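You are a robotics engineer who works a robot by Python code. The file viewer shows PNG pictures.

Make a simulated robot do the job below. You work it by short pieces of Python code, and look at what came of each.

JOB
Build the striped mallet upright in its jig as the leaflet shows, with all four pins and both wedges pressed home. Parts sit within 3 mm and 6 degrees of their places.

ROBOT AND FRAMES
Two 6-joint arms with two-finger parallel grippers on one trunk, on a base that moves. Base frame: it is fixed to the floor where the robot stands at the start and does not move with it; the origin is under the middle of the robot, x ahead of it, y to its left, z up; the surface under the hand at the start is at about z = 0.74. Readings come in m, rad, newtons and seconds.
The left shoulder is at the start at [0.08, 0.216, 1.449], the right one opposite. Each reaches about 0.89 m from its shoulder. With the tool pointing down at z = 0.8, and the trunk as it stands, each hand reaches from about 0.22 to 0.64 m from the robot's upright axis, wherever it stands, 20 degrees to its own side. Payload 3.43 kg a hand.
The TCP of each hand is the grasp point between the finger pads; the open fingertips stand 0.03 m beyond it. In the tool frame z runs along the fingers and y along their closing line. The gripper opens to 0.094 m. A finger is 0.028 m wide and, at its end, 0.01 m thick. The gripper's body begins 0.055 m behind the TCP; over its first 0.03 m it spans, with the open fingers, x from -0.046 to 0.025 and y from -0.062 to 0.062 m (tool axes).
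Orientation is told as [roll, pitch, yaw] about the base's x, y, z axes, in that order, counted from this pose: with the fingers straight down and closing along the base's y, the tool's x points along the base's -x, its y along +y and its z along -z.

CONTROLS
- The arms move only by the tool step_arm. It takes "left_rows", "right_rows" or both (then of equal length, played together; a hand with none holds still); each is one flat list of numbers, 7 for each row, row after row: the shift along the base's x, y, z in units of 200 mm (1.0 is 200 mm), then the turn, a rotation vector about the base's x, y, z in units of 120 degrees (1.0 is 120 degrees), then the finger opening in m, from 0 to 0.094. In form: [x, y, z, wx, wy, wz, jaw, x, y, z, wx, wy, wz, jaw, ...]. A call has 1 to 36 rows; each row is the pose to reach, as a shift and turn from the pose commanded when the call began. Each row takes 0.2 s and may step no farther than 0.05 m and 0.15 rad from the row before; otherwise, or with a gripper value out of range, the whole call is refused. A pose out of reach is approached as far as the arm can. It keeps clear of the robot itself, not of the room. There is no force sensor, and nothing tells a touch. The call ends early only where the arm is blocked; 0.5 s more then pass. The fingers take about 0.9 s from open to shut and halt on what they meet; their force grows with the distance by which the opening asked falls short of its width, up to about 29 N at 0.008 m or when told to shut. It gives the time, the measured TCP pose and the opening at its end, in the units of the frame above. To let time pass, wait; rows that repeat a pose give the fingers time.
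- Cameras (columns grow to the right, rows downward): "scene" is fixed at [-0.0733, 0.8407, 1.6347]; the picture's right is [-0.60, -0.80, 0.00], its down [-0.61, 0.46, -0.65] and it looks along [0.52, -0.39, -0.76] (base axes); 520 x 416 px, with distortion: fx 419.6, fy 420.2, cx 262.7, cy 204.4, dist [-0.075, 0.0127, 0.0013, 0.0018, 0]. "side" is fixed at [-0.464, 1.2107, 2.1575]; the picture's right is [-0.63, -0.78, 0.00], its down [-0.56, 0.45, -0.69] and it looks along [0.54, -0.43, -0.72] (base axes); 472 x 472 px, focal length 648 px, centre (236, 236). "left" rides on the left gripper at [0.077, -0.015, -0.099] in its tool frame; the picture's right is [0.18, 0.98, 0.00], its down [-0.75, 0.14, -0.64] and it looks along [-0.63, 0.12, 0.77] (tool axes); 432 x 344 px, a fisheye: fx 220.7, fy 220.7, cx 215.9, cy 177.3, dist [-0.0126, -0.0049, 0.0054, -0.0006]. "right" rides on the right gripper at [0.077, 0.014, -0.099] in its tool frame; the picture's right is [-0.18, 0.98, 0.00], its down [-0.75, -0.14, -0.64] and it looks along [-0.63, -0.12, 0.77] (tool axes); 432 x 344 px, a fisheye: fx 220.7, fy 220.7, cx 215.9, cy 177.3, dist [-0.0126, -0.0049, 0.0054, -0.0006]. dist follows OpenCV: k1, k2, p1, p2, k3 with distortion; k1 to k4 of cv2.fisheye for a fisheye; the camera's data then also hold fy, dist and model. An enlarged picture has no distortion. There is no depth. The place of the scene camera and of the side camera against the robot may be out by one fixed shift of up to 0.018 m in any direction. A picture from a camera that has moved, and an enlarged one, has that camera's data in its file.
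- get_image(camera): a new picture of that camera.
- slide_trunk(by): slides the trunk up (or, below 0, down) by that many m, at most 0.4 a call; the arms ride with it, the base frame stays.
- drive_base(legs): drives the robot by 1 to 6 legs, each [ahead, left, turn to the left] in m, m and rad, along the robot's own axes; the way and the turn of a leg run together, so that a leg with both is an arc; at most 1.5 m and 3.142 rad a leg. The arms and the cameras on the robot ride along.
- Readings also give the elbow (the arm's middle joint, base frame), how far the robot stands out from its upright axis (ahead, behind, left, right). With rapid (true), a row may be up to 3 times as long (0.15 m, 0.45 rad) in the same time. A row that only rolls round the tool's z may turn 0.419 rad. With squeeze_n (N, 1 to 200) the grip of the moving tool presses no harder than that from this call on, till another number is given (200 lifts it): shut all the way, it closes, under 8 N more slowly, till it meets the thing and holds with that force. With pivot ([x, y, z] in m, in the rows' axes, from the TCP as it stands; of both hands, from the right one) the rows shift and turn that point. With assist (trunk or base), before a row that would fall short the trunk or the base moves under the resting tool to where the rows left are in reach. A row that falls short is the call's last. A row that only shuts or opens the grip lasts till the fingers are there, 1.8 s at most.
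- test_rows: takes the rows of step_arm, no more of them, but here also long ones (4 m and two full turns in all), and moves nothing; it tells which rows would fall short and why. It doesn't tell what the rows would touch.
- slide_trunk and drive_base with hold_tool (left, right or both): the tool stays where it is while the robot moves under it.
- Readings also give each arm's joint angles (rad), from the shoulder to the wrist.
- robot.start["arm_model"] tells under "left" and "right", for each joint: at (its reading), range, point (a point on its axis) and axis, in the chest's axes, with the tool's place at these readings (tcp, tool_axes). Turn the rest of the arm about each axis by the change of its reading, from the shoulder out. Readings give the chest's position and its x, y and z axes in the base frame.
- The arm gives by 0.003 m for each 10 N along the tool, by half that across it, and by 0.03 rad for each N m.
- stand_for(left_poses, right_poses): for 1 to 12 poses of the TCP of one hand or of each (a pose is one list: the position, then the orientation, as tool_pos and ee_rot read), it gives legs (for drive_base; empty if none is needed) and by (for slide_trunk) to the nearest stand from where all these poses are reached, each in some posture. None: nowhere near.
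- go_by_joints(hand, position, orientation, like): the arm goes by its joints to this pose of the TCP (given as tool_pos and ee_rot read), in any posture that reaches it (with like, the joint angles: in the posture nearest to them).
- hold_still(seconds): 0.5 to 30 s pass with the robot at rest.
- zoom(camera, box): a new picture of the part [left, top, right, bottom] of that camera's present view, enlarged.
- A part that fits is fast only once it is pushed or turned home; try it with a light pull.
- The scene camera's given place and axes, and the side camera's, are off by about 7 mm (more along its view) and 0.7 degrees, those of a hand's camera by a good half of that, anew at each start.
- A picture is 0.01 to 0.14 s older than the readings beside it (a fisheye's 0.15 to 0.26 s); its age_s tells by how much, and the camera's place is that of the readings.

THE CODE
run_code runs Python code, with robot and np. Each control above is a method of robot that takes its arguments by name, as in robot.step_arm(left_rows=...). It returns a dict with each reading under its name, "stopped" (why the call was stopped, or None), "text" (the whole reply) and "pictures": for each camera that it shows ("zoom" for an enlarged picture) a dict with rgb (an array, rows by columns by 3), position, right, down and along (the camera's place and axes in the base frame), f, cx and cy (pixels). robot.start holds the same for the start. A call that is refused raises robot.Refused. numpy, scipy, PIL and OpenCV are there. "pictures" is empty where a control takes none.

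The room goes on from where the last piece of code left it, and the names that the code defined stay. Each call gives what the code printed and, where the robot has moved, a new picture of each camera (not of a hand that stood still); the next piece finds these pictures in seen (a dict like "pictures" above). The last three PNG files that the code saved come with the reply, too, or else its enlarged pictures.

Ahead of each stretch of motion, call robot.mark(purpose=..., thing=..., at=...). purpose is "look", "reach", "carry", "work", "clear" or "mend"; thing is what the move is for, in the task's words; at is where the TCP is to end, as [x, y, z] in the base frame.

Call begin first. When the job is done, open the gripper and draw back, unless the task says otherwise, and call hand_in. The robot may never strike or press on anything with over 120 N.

Request:
begin()

```text
The code runs in /workdir/runs/start0.
time: 0.0
left_tool_pos: [0.2146, 0.2361, 0.9978]
left_ee_rot: [0.001, 0.0, 0.0]
left_finger_gap: 0.0939
left_joint angles: [0.15, -0.604, 0.0, 2.524, -0.002, -1.92, -0.152]
left_elbow: [-0.0962, 0.1901, 1.1298]
right_tool_pos: [0.5315, 0.0397, 1.0498]
right_ee_rot: [-0.001, -0.003, 0.001]
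right_finger_gap: 0.0939
right_joint angles: [-0.517, 0.527, 0.0, 1.484, 0.0, -2.009, 0.517]
right_elbow: [0.2654, -0.1078, 1.1522]
trunk travel left (down, up): [-0.78, 0.06]
robot x, y, heading: [0.0016, 0.0023, -0.001]
stands out: [0.583, 0.332, 0.305, 0.311]
chest position: [-0.0009, 0.0001, 1.4485]
chest axes: [[1.0, 0.0, -0.0001], [0.0, 1.0, -0.0001], [0.0001, 0.0001, 1.0]]
at 0 s; pictures: scene, right, left, side
```

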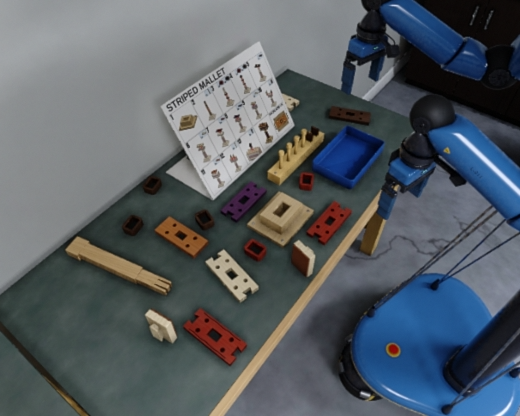

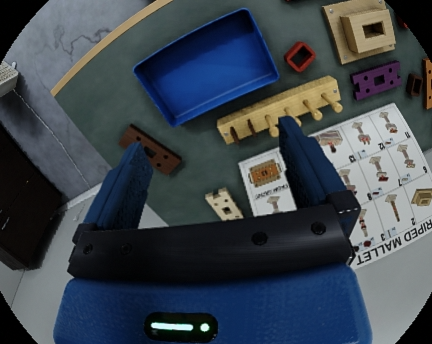

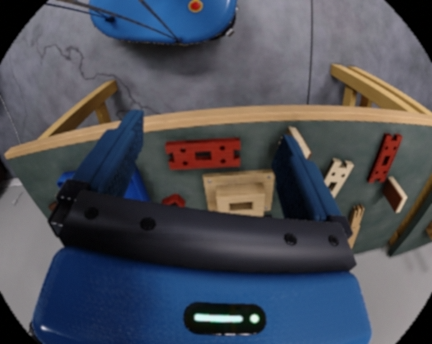

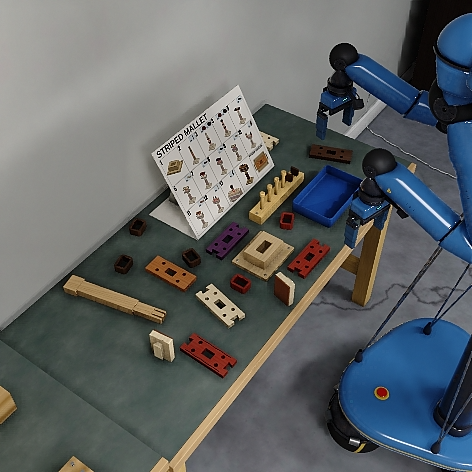

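```python
from PIL import Image
import cv2, time
def save(p,name,scale=1):
    im=Image.fromarray(p['rgb'] if isinstance(p,dict) else p)
    if scale!=1: im=im.resize((int(im.width*scale),int(im.height*scale)),Image.LANCZOS)
    im.save(name)
r=robot.zoom(camera='scene',box=[155,35,305,205])
print(r.keys()); z=r['pictures']['zoom']; print({k:(v if k!='rgb' else v.shape) for k,v in z.items()})
save(z,'z1.png',2)
r=robot.zoom(camera='side',box=[145,80,285,245])
z=r['pictures']['zoom']; print({k:(v if k!='rgb' else v.shape) for k,v in z.items()})
save(z,'z2.png',2)
print(robot.start.keys())
print(robot.start['arm_model'])
for c,p in robot.start['pictures'].items(): print(c,{k:(v if k!='rgb' else v.shape) for k,v in p.items()})
```

```text
dict_keys(['stopped', 'text', '2.41 times; it has an f, cx and cy of its own', 'pictures'])
{'position': array([-0.0733,  0.8407,  1.6347]), 'right': array([-0.6004, -0.7997,  0.    ]), 'down': array([-0.6081,  0.4566, -0.6495]), 'along': array([ 0.5193, -0.39  , -0.7604]), 'f': 1010.9, 'cx': 340.9, 'cy': 415.7, 'age_s': 0.112, 'rgb': (417, 520, 3)}
{'position': array([-0.464 ,  1.2107,  2.1575]), 'right': array([-0.6265, -0.7794,  0.    ]), 'down': array([-0.5648,  0.454 , -0.6892]), 'along': array([ 0.5372, -0.4318, -0.7246]), 'f': 1854.8, 'cx': 296.1, 'cy': 446.3, 'age_s': 0.113, 'rgb': (472, 472, 3)}
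dict_keys(['stopped', 'text', 'time', 'left_tool_pos', 'left_ee_rot', 'left_finger_gap', 'left_joint angles', 'left_elbow', 'right_tool_pos', 'right_ee_rot', 'right_finger_gap', 'right_joint angles', 'right_elbow', 'trunk travel left (down, up)', 'robot x, y, heading', 'stands out', 'chest position', 'chest axes', 'pictures', 'arm_model'])
{'left': {'at': [0.15062, -0.60423, 0.0, 2.5241, -0.00157, -1.91934, -0.15132], 'range': [[-1.8675, 1.8675], [-1.15192, 2.16421], [0.0, 0.0], [0.03491, 2.56563], [-2.86234, 2.86234], [-2.00713, 2.00713], [-3.00197, 3.00197]], 'point': [[0.0798, 0.2155, 0.1021], [0.0798, 0.2155, 0.0002], [0.0187, 0.2063, -0.0893], [-0.0936, 0.1892, -0.3191], [0.0133, 0.2055, -0.3191], [0.2139, 0.2359, -0.2452], [0.2139, 0.236, -0.3152]], 'axis': [[-0.0001, -0.0001, 1.0], [0.15, -0.9887, 0.0], [0.0, 0.0, 0.0], [0.15, -0.9887, 0.0], [-0.929, -0.1409, -0.3422], [0.1505, -0.9886, -0.0015], [-0.0006, -0.0016, 1.0]], 'slides': [False, False, False, False, False, False, False], 'tcp': [0.214, 0.2362, -0.4502], 'tool_axes': [[-1.0, 0.0003, -0.0006], [0.0003, 1.0, 0.0016], [0.0006, 0.0016, -1.0]]}, 'right': {'at': [-0.51714, 0.52691, 0.0, 1.48301, -0.00052, -2.00852, 0.51627], 'range': [[-1.8675, 1.8675], [-1.15192, 2.16421], [0.0, 0.0], [0.03491, 2.56563], [-2.86234, 2.86234], [-2.00713, 2.00713], [-3.00197, 3.00197]], 'point': [[0.0798, -0.2157, 0.1021], [0.0798, -0.2157, 0.0002], [0.1273, -0.1887, -0.0938], [0.2661, -0.1098, -0.2944], [0.3597, -0.0565, -0.2847], [0.5296, 0.0401, -0.1929], [0.5297, 0.0401, -0.2629]], 'axis': [[0.0001, 0.0001, -1.0], [0.4944, -0.8692, 0.0], [0.0, 0.0, 0.0], [0.4944, -0.8692, 0.0], [0.7867, 0.4475, 0.4253], [0.4942, -0.8693, 0.0005], [0.0017, 0.0004, -1.0]], 'slides': [False, False, False, False, False, False, False], 'tcp': [0.5299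, 0.0402, -0.3979], 'tool_axes': [[-1.0, -0.0006, -0.0017], [-0.0006, 1.0, 0.0004], [0.0017, 0.0004, -1.0]]}}
scene {'position': array([-0.0733,  0.8407,  1.6347]), 'right': array([-0.6004, -0.7997,  0.    ]), 'down': array([-0.6081,  0.4566, -0.6495]), 'along': array([ 0.5193, -0.39  , -0.7604]), 'f': 419.6, 'cx': 262.7, 'cy': 204.4, 'fy': 420.2, 'dist': array([-0.075 ,  0.0127,  0.0013,  0.0018,  0.    ]), 'model': 'radial', 'age_s': 0.112, 'rgb': (416, 520, 3)}
right {'position': array([0.4524, 0.0551, 1.1489]), 'right': array([1.835e-01, 9.830e-01, 3.000e-04]), 'down': array([ 0.7523, -0.1407,  0.6437]), 'along': array([ 0.6327, -0.1179, -0.7653]), 'f': 220.7, 'cx': 215.9, 'cy': 177.3, 'fy': 220.7, 'dist': array([-0.0126, -0.0049,  0.0054, -0.0006]), 'model': 'fisheye', 'age_s': 0.208, 'rgb': (344, 432, 3)}
left {'position': array([0.1388, 0.2218, 1.0988]), 'right': array([-0.1835,  0.9831,  0.0024]), 'down': array([0.7534, 0.1392, 0.6427]), 'along': array([ 0.6316,  0.1197, -0.766 ]), 'f': 220.7, 'cx': 215.9, 'cy': 177.3, 'fy': 220.7, 'dist': array([-0.0126, -0.0049,  0.0054, -0.0006]), 'model': 'fisheye', 'age_s': 0.191, 'rgb': (344, 432, 3)}
side {'position': array([-0.464 ,  1.2107,  2.1575]), 'right': array([-0.6265, -0.7794,  0.    ]), 'down': array([-0.5648,  0.454 , -0.6892]), 'along': array([ 0.5372, -0.4318, -0.7246]), 'f': 648.4, 'cx': 236.0, 'cy': 236.0, 'age_s': 0.113, 'rgb': (472, 472, 3)}
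at 0 s; pictures: z1.png, z2.png
```

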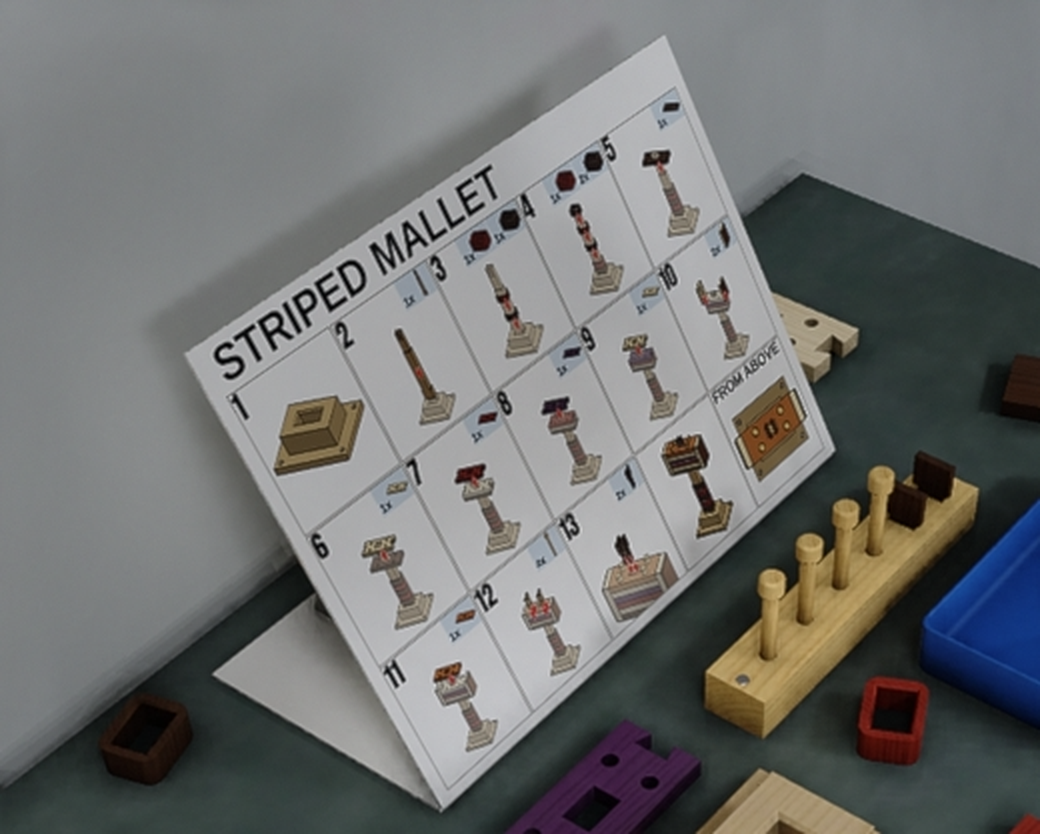

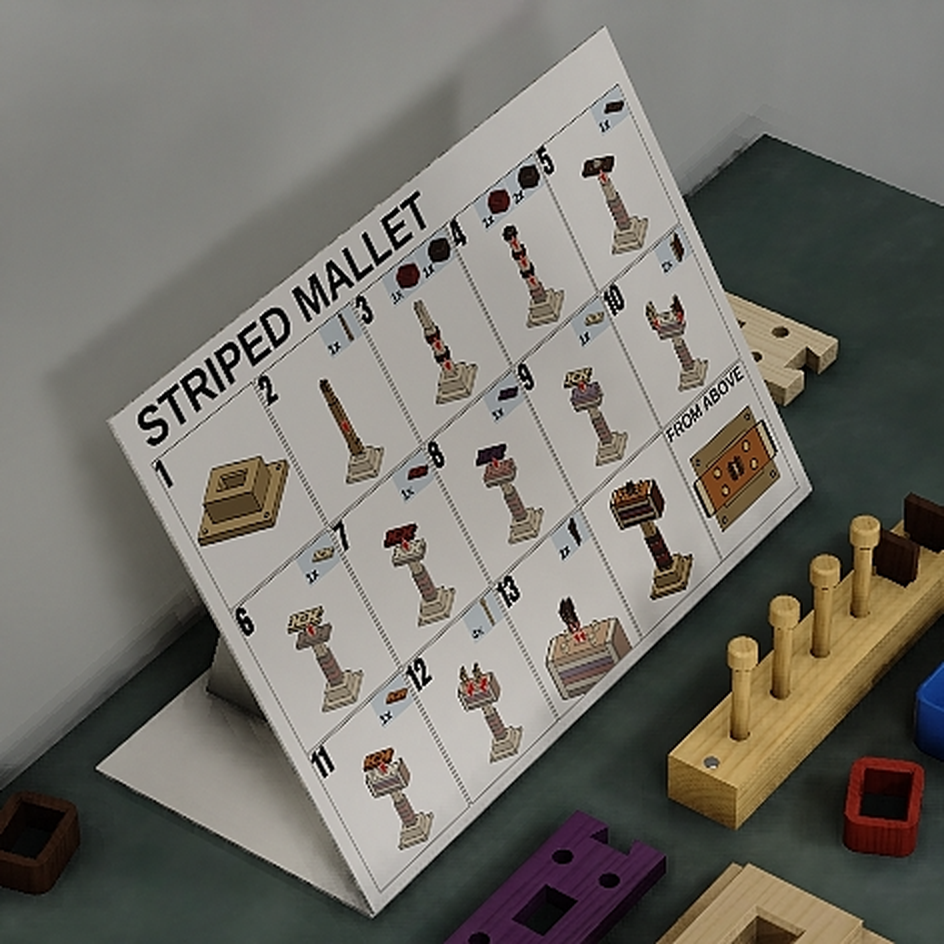

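```python
def zoom(cam,cx,cy,w,name=None,scale=2):
    sh={'scene':(520,416),'side':(472,472),'left':(432,344),'right':(432,344)}[cam]
    h=w*sh[1]/sh[0]
    box=[cx-w/2,cy-h/2,cx+w/2,cy+h/2]
    z=robot.zoom(camera=cam,box=[float(b) for b in box])['pictures']['zoom']
    if name: save(z,name,scale)
    return z
a=zoom('side',222,120,78,'z1.png')
b=zoom('side',192,192,78,'z2.png')
c=zoom('side',242,170,78,'z3.png')
```

```text
at 0 s; pictures: z1.png, z2.png, z3.png
```

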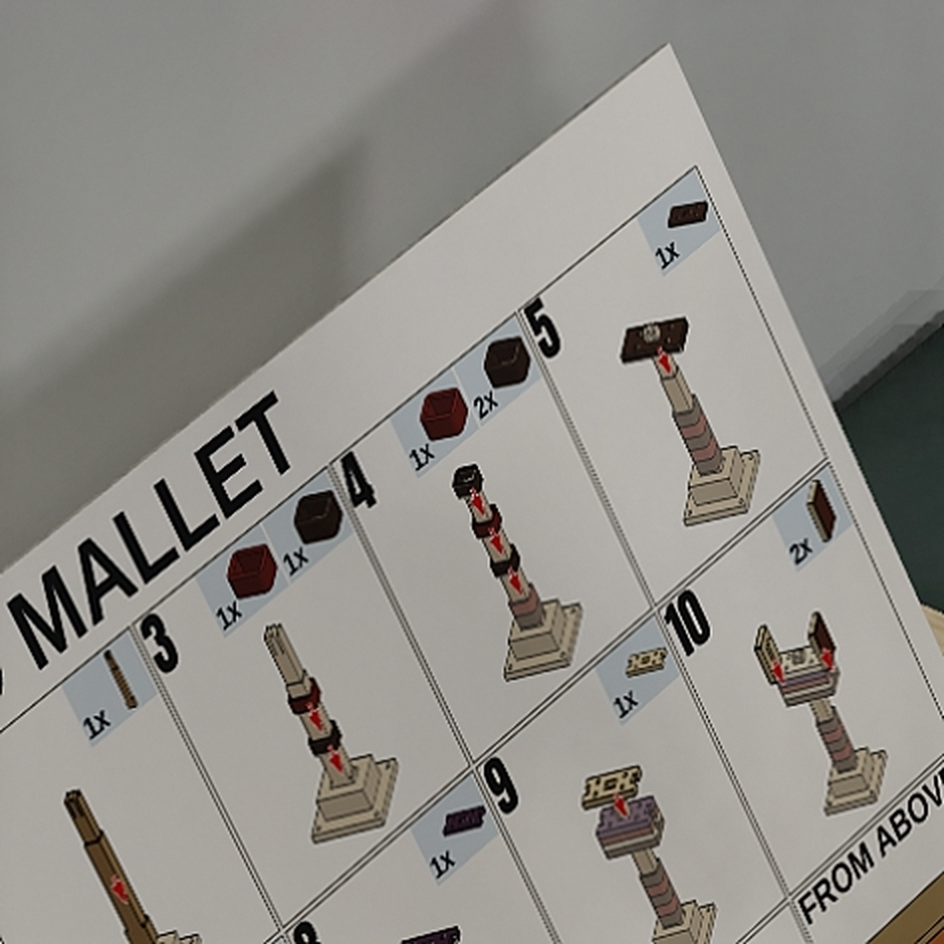

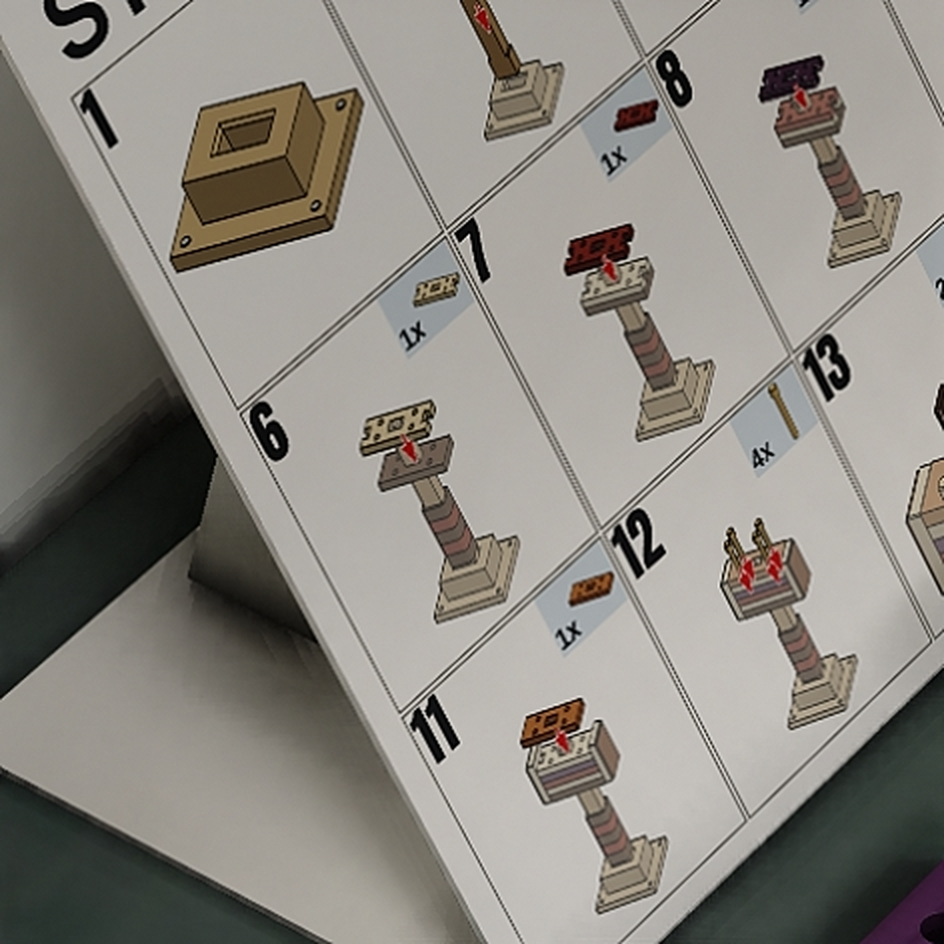

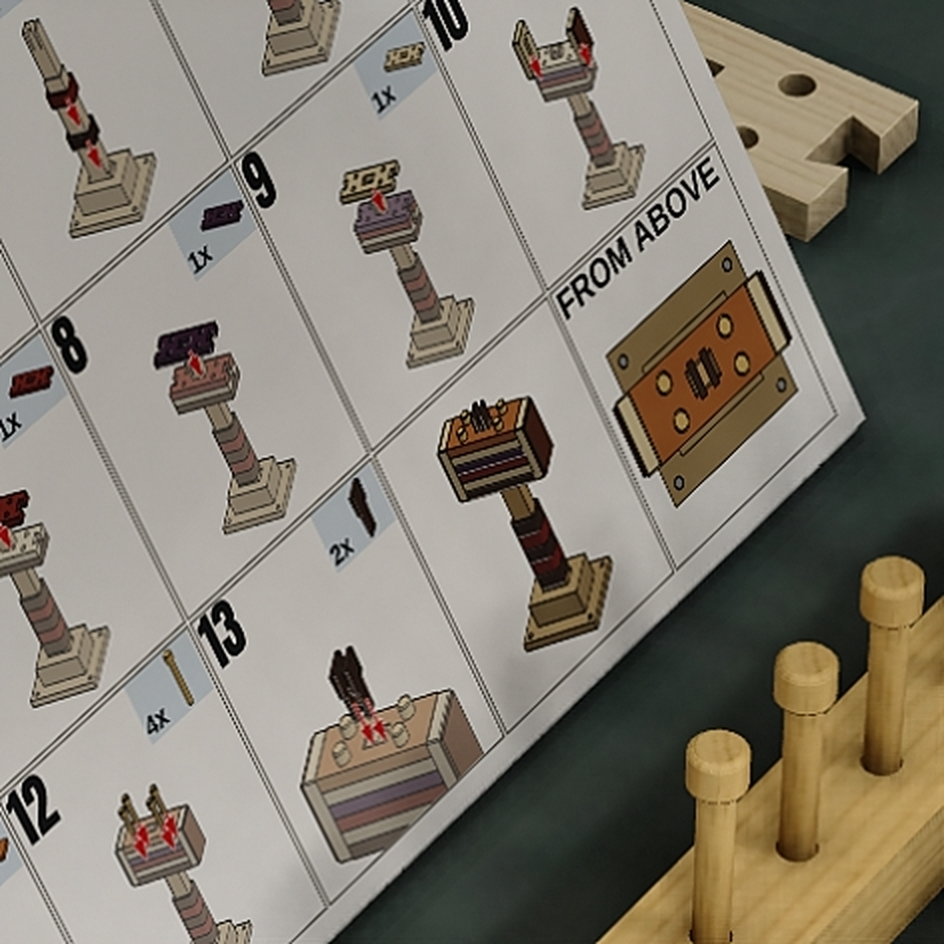

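```python
a=zoom('scene',130,245,160,'z1.png')
b=zoom('scene',210,310,160,'z2.png')
c=zoom('scene',280,215,160,'z3.png')
```

```text
at 0 s; pictures: z1.png, z2.png, z3.png
```

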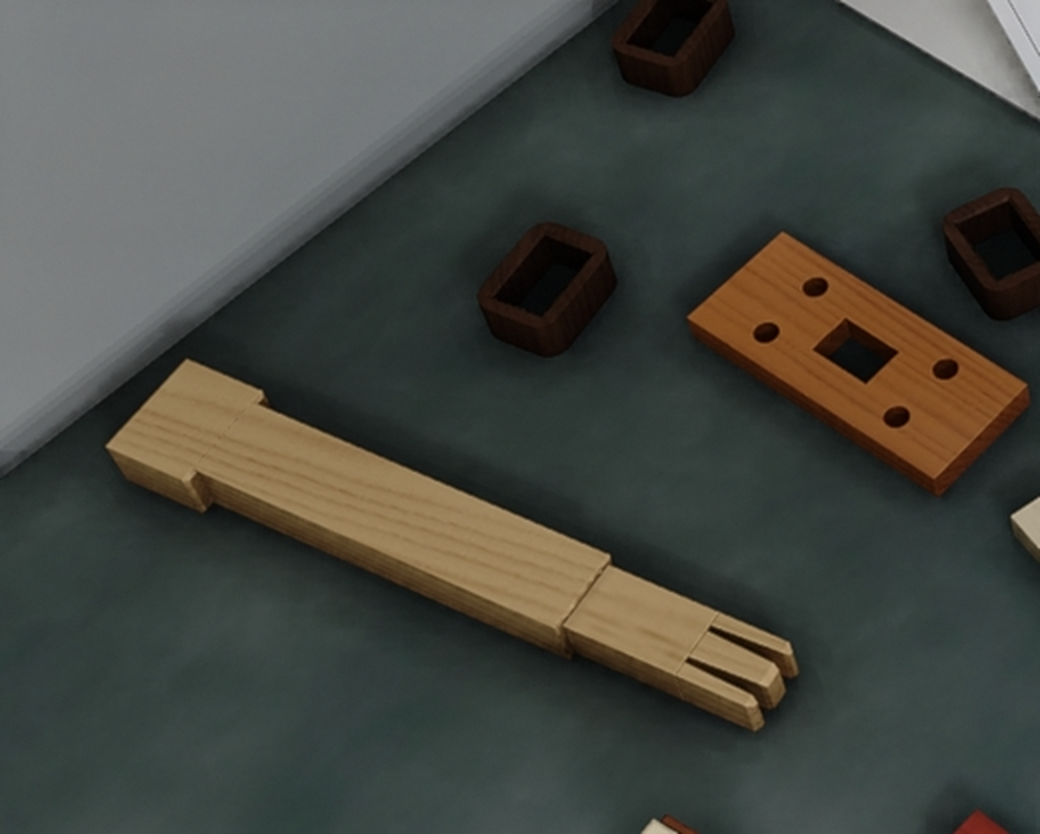

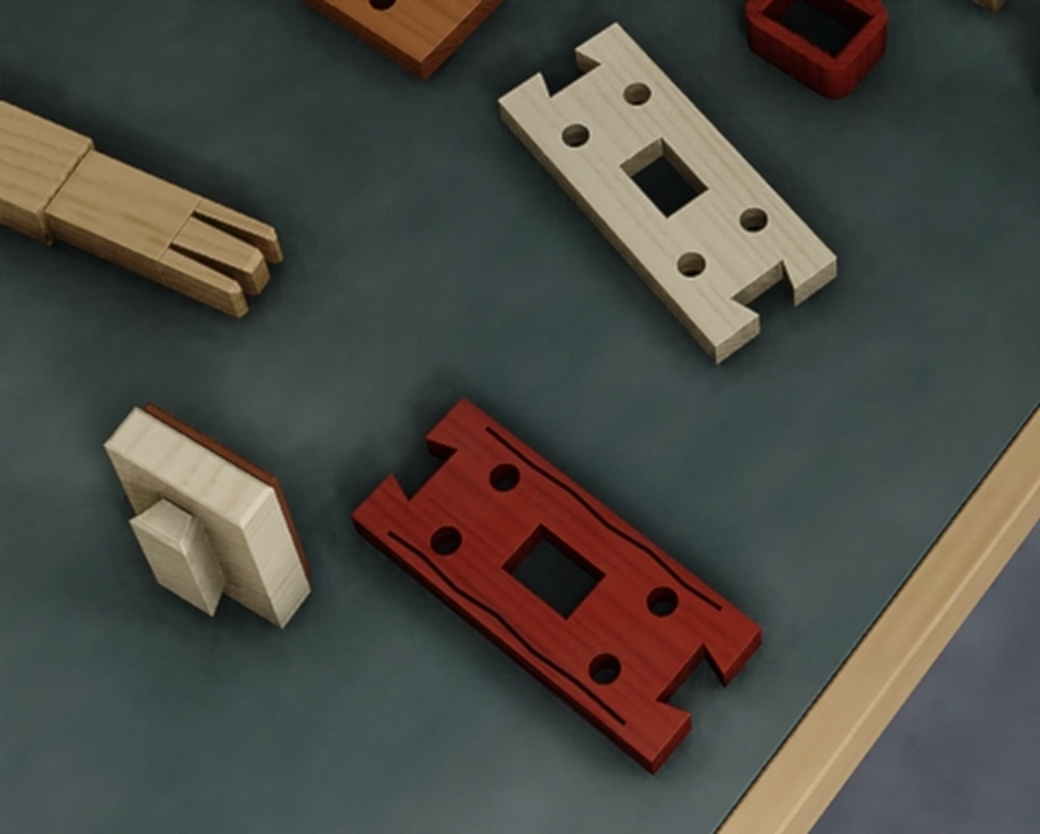

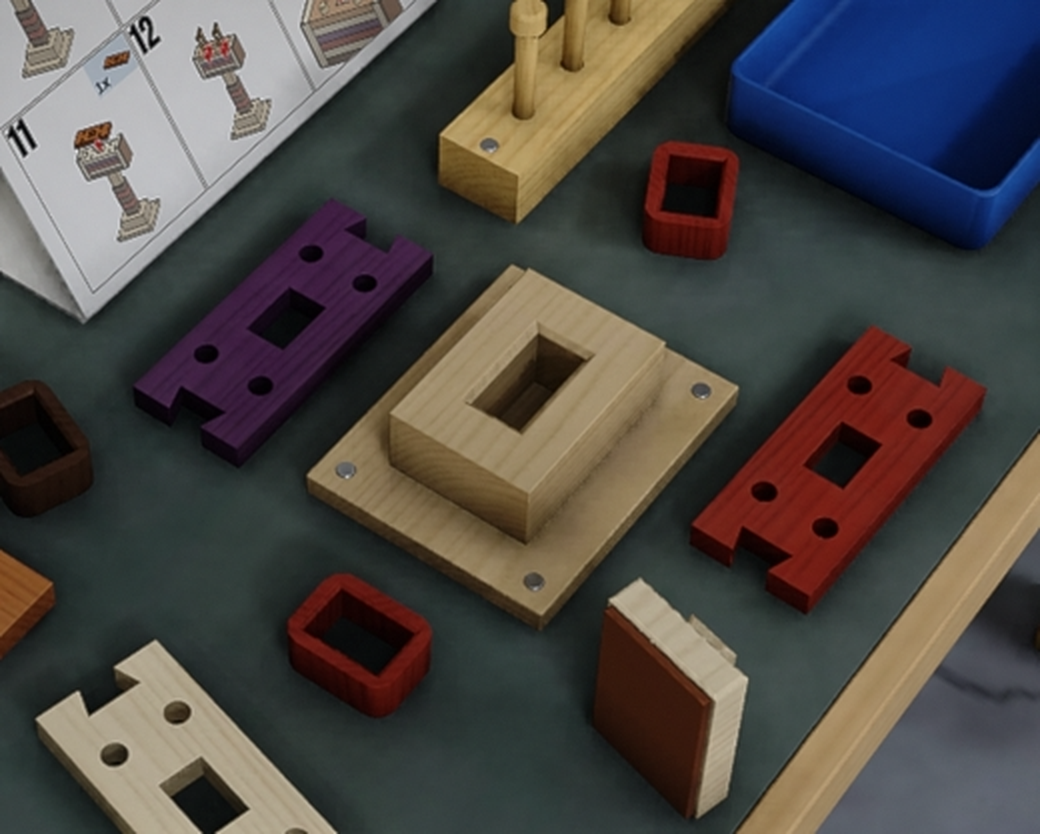

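```python
a=zoom('scene',325,125,110,'z1.png')
b=zoom('right',190,180,150,'z2.png')
c=zoom('right',330,70,200,'z3.png')
```

```text
Traceback (most recent call last):
  File "code4", line 4, in <module>
    c=zoom('right',330,70,200,'z3.png')
  File "code2", line 6, in zoom
    z=robot.zoom(camera=cam,box=[float(b) for b in box])['pictures']['zoom']
      ~~~~~~~~~~^^^^^^^^^^^^^^^^^^^^^^^^^^^^^^^^^^^^^^^^
Refused: -9.629629629629633 is not a number from 0 to 344
at 0 s; pictures: z1.png, z2.png
```

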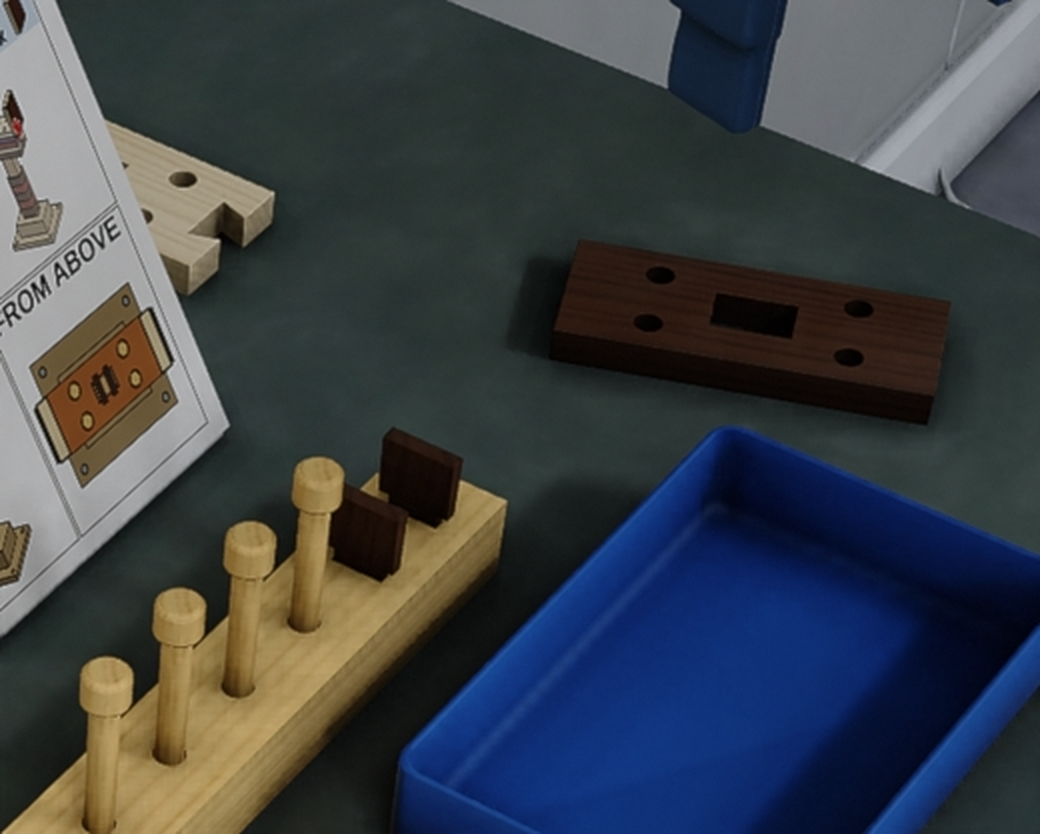

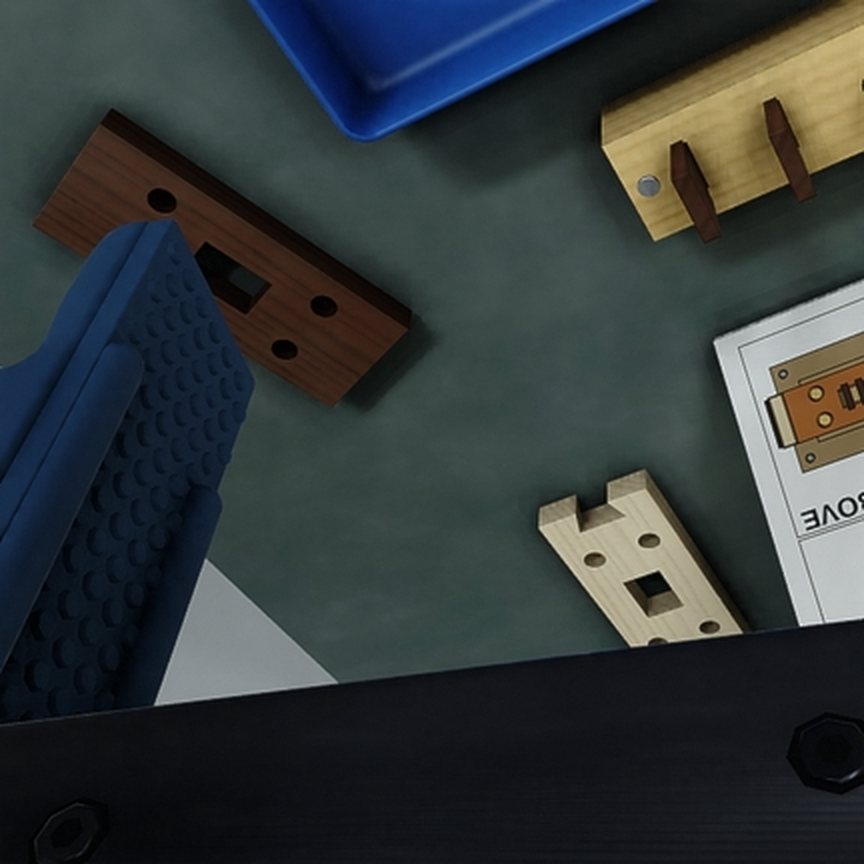

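```python
from scipy.spatial.transform import Rotation as Rot
from scipy.optimize import least_squares
SH={'scene':(520,416),'side':(472,472),'left':(432,344),'right':(432,344)}
def camR(p):
    R=np.array([p['right'],p['down'],p['along']],float).T
    u,s,vt=np.linalg.svd(R); return u@vt
def proj(p,P,R=None,t=None):
    P=np.asarray(P,float); sh=P.shape[:-1]; P=P.reshape(-1,3)
    R=camR(p) if R is None else R; t=np.array(p['position']) if t is None else t
    Q=(P-t)@R
    fx=p['f']; fy=p.get('fy',fx); m=p.get('model',None)
    if m=='fisheye':
        r=np.hypot(Q[:,0],Q[:,1])+1e-12; th=np.arctan2(r,Q[:,2]); k=p['dist']
        td=th*(1+k[0]*th**2+k[1]*th**4+k[2]*th**6+k[3]*th**8)
        x=Q[:,0]/r*td; y=Q[:,1]/r*td
    else:
        x=Q[:,0]/Q[:,2]; y=Q[:,1]/Q[:,2]
        if m=='radial':
            k1,k2,p1,p2,k3=p['dist']; r2=x*x+y*y; g=1+k1*r2+k2*r2*r2+k3*r2**3
            x,y=x*g+2*p1*x*y+p2*(r2+2*x*x), y*g+p1*(r2+2*y*y)+2*p2*x*y
    return np.stack([fx*x+p['cx'],fy*y+p['cy']],-1).reshape(sh+(2,))
def ray(p,uv,R=None):
    R=camR(p) if R is None else R
    fx=p['f']; fy=p.get('fy',fx); m=p.get('model',None)
    x=(uv[0]-p['cx'])/fx; y=(uv[1]-p['cy'])/fy
    if m=='fisheye':
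        td=np.hypot(x,y)+1e-12; th=td; k=p['dist']
        for _ in range(20): th=td/(1+k[0]*th**2+k[1]*th**4+k[2]*th**6+k[3]*th**8)
        d=np.array([x/td*np.sin(th),y/td*np.sin(th),np.cos(th)])
    else:
        if m=='radial':
            k1,k2,p1,p2,k3=p['dist']; x0,y0=x,y
            for _ in range(20):
                r2=x*x+y*y; g=1+k1*r2+k2*r2*r2+k3*r2**3
                x,y=(x0-2*p1*x*y-p2*(r2+2*x*x))/g,(y0-p1*(r2+2*y*y)-2*p2*x*y)/g
        d=np.array([x,y,1.]); d/=np.linalg.norm(d)
    return R@d
def onz(p,uv,z):
    d=ray(p,uv); t=np.array(p['position']); return t+d*(z-t[2])/d[2]
def ortho(p,x0,x1,y0,y1,z,res=0.001,grid=0.1):
    xs=np.arange(x1,x0,-res); ys=np.arange(y1,y0,-res)
    X,Y=np.meshgrid(xs,ys,indexing='ij')
    uv=proj(p,np.stack([X,Y,np.full_like(X,z)],-1)).astype(np.float32)
    im=cv2.remap(p['rgb'],uv[...,0],uv[...,1],cv2.INTER_CUBIC)
    if grid:
        for x in np.arange(np.ceil(x0/grid)*grid,x1,grid):
            r=int((x1-x)/res); cv2.line(im,(0,r),(im.shape[1],r),(255,255,0),1); cv2.putText(im,'x%.2f'%x,(2,r-2),0,0.4,(255,255,0),1)
        for y in np.arange(np.ceil(y0/grid)*grid,y1,grid):
            c=int((y1-y)/res); cv2.line(im,(c,0),(c,im.shape[0]),(255,255,0),1); cv2.putText(im,'y%.2f'%y,(c+2,12),0,0.4,(255,255,0),1)
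    return im
P0=robot.start['pictures']
save(ortho(P0['scene'],-0.1,1.0,-0.3,1.0,0.75,0.0012),'z1.png')
save(ortho(P0['right'],-0.1,1.0,-0.3,1.0,0.75,0.0012),'z2.png')
save(ortho(P0['left'],-0.1,1.0,-0.3,1.0,0.75,0.0012),'z3.png')
```

```text
at 0 s; pictures: z1.png, z2.png, z3.png
```

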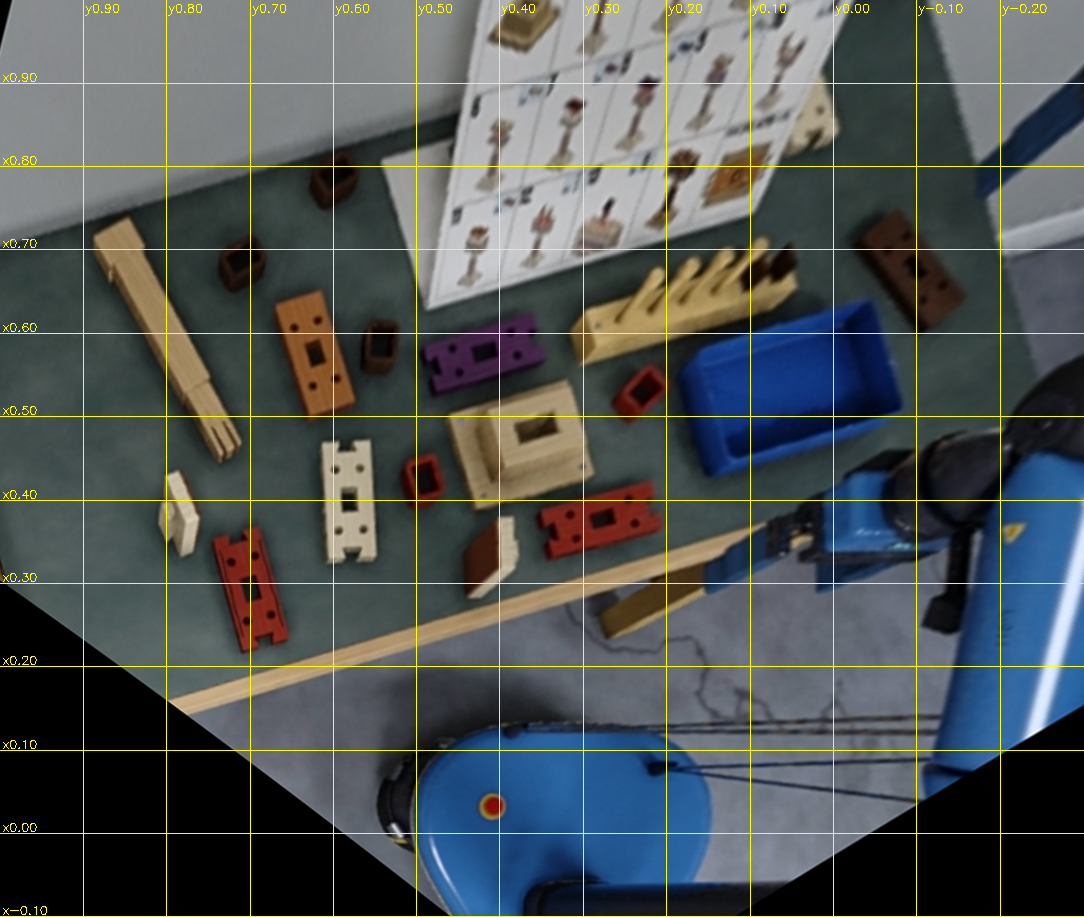

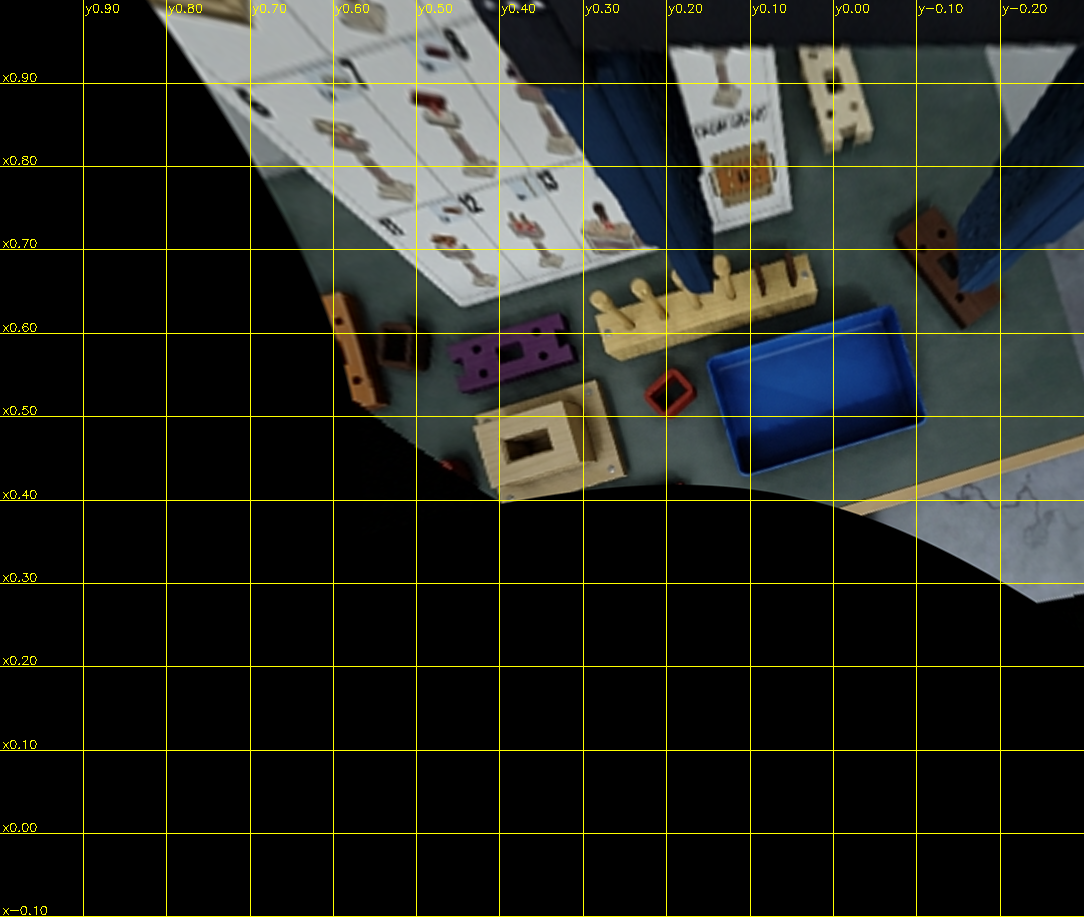

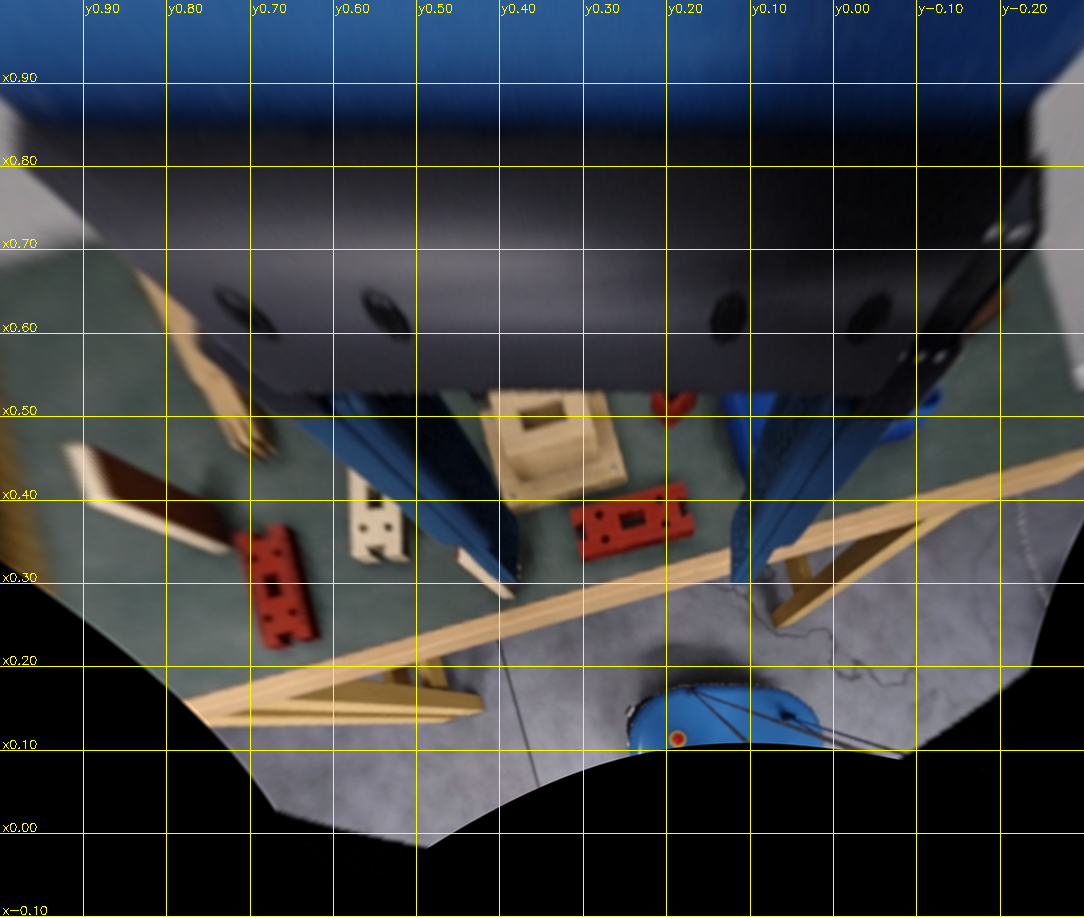

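```python
def zoom(cam,cx,cy,w,name=None,scale=2):
    W,H=SH[cam]
    h=w*H/W if cam=='scene' else w
    cx=min(max(cx,w/2),W-w/2); cy=min(max(cy,h/2),H-h/2)
    box=[cx-w/2,cy-h/2,cx+w/2,cy+h/2]
    z=robot.zoom(camera=cam,box=[float(b) for b in box])['pictures']['zoom']
    z['cam']=cam
    if name: save(z,name,scale)
    return z
Z={}
Z['sc_jig']=zoom('scene',281,218,86,'z1.png')
Z['l_jig']=zoom('left',225,175,130,'z2.png')
Z['r_jig']=zoom('right',365,50,100,'z3.png')
for k in Z: print({a:(v if a!='rgb' else v.shape) for a,v in Z[k].items()})
```

```text
{'position': array([-0.0733,  0.8407,  1.6347]), 'right': array([-0.6004, -0.7997,  0.    ]), 'down': array([-0.6081,  0.4566, -0.6495]), 'along': array([ 0.5193, -0.39  , -0.7604]), 'f': 2534.4, 'cx': 149.3, 'cy': 126.5, 'age_s': 0.112, 'rgb': (417, 520, 3), 'cam': 'scene'}
{'position': array([0.1388, 0.2218, 1.0988]), 'right': array([-0.1835,  0.9831,  0.0024]), 'down': array([0.7534, 0.1392, 0.6427]), 'along': array([ 0.6316,  0.1197, -0.766 ]), 'f': 681.6, 'cx': 183.7, 'cy': 223.9, 'age_s': 0.191, 'rgb': (432, 432, 3), 'cam': 'left'}
{'position': array([0.4524, 0.0551, 1.1489]), 'right': array([1.835e-01, 9.830e-01, 3.000e-04]), 'down': array([ 0.7523, -0.1407,  0.6437]), 'along': array([ 0.6327, -0.1179, -0.7653]), 'f': 247.1, 'cx': -98.1, 'cy': 529.7, 'age_s': 0.208, 'rgb': (432, 432, 3), 'cam': 'right'}
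at 0 s; pictures: z1.png, z2.png, z3.png
```

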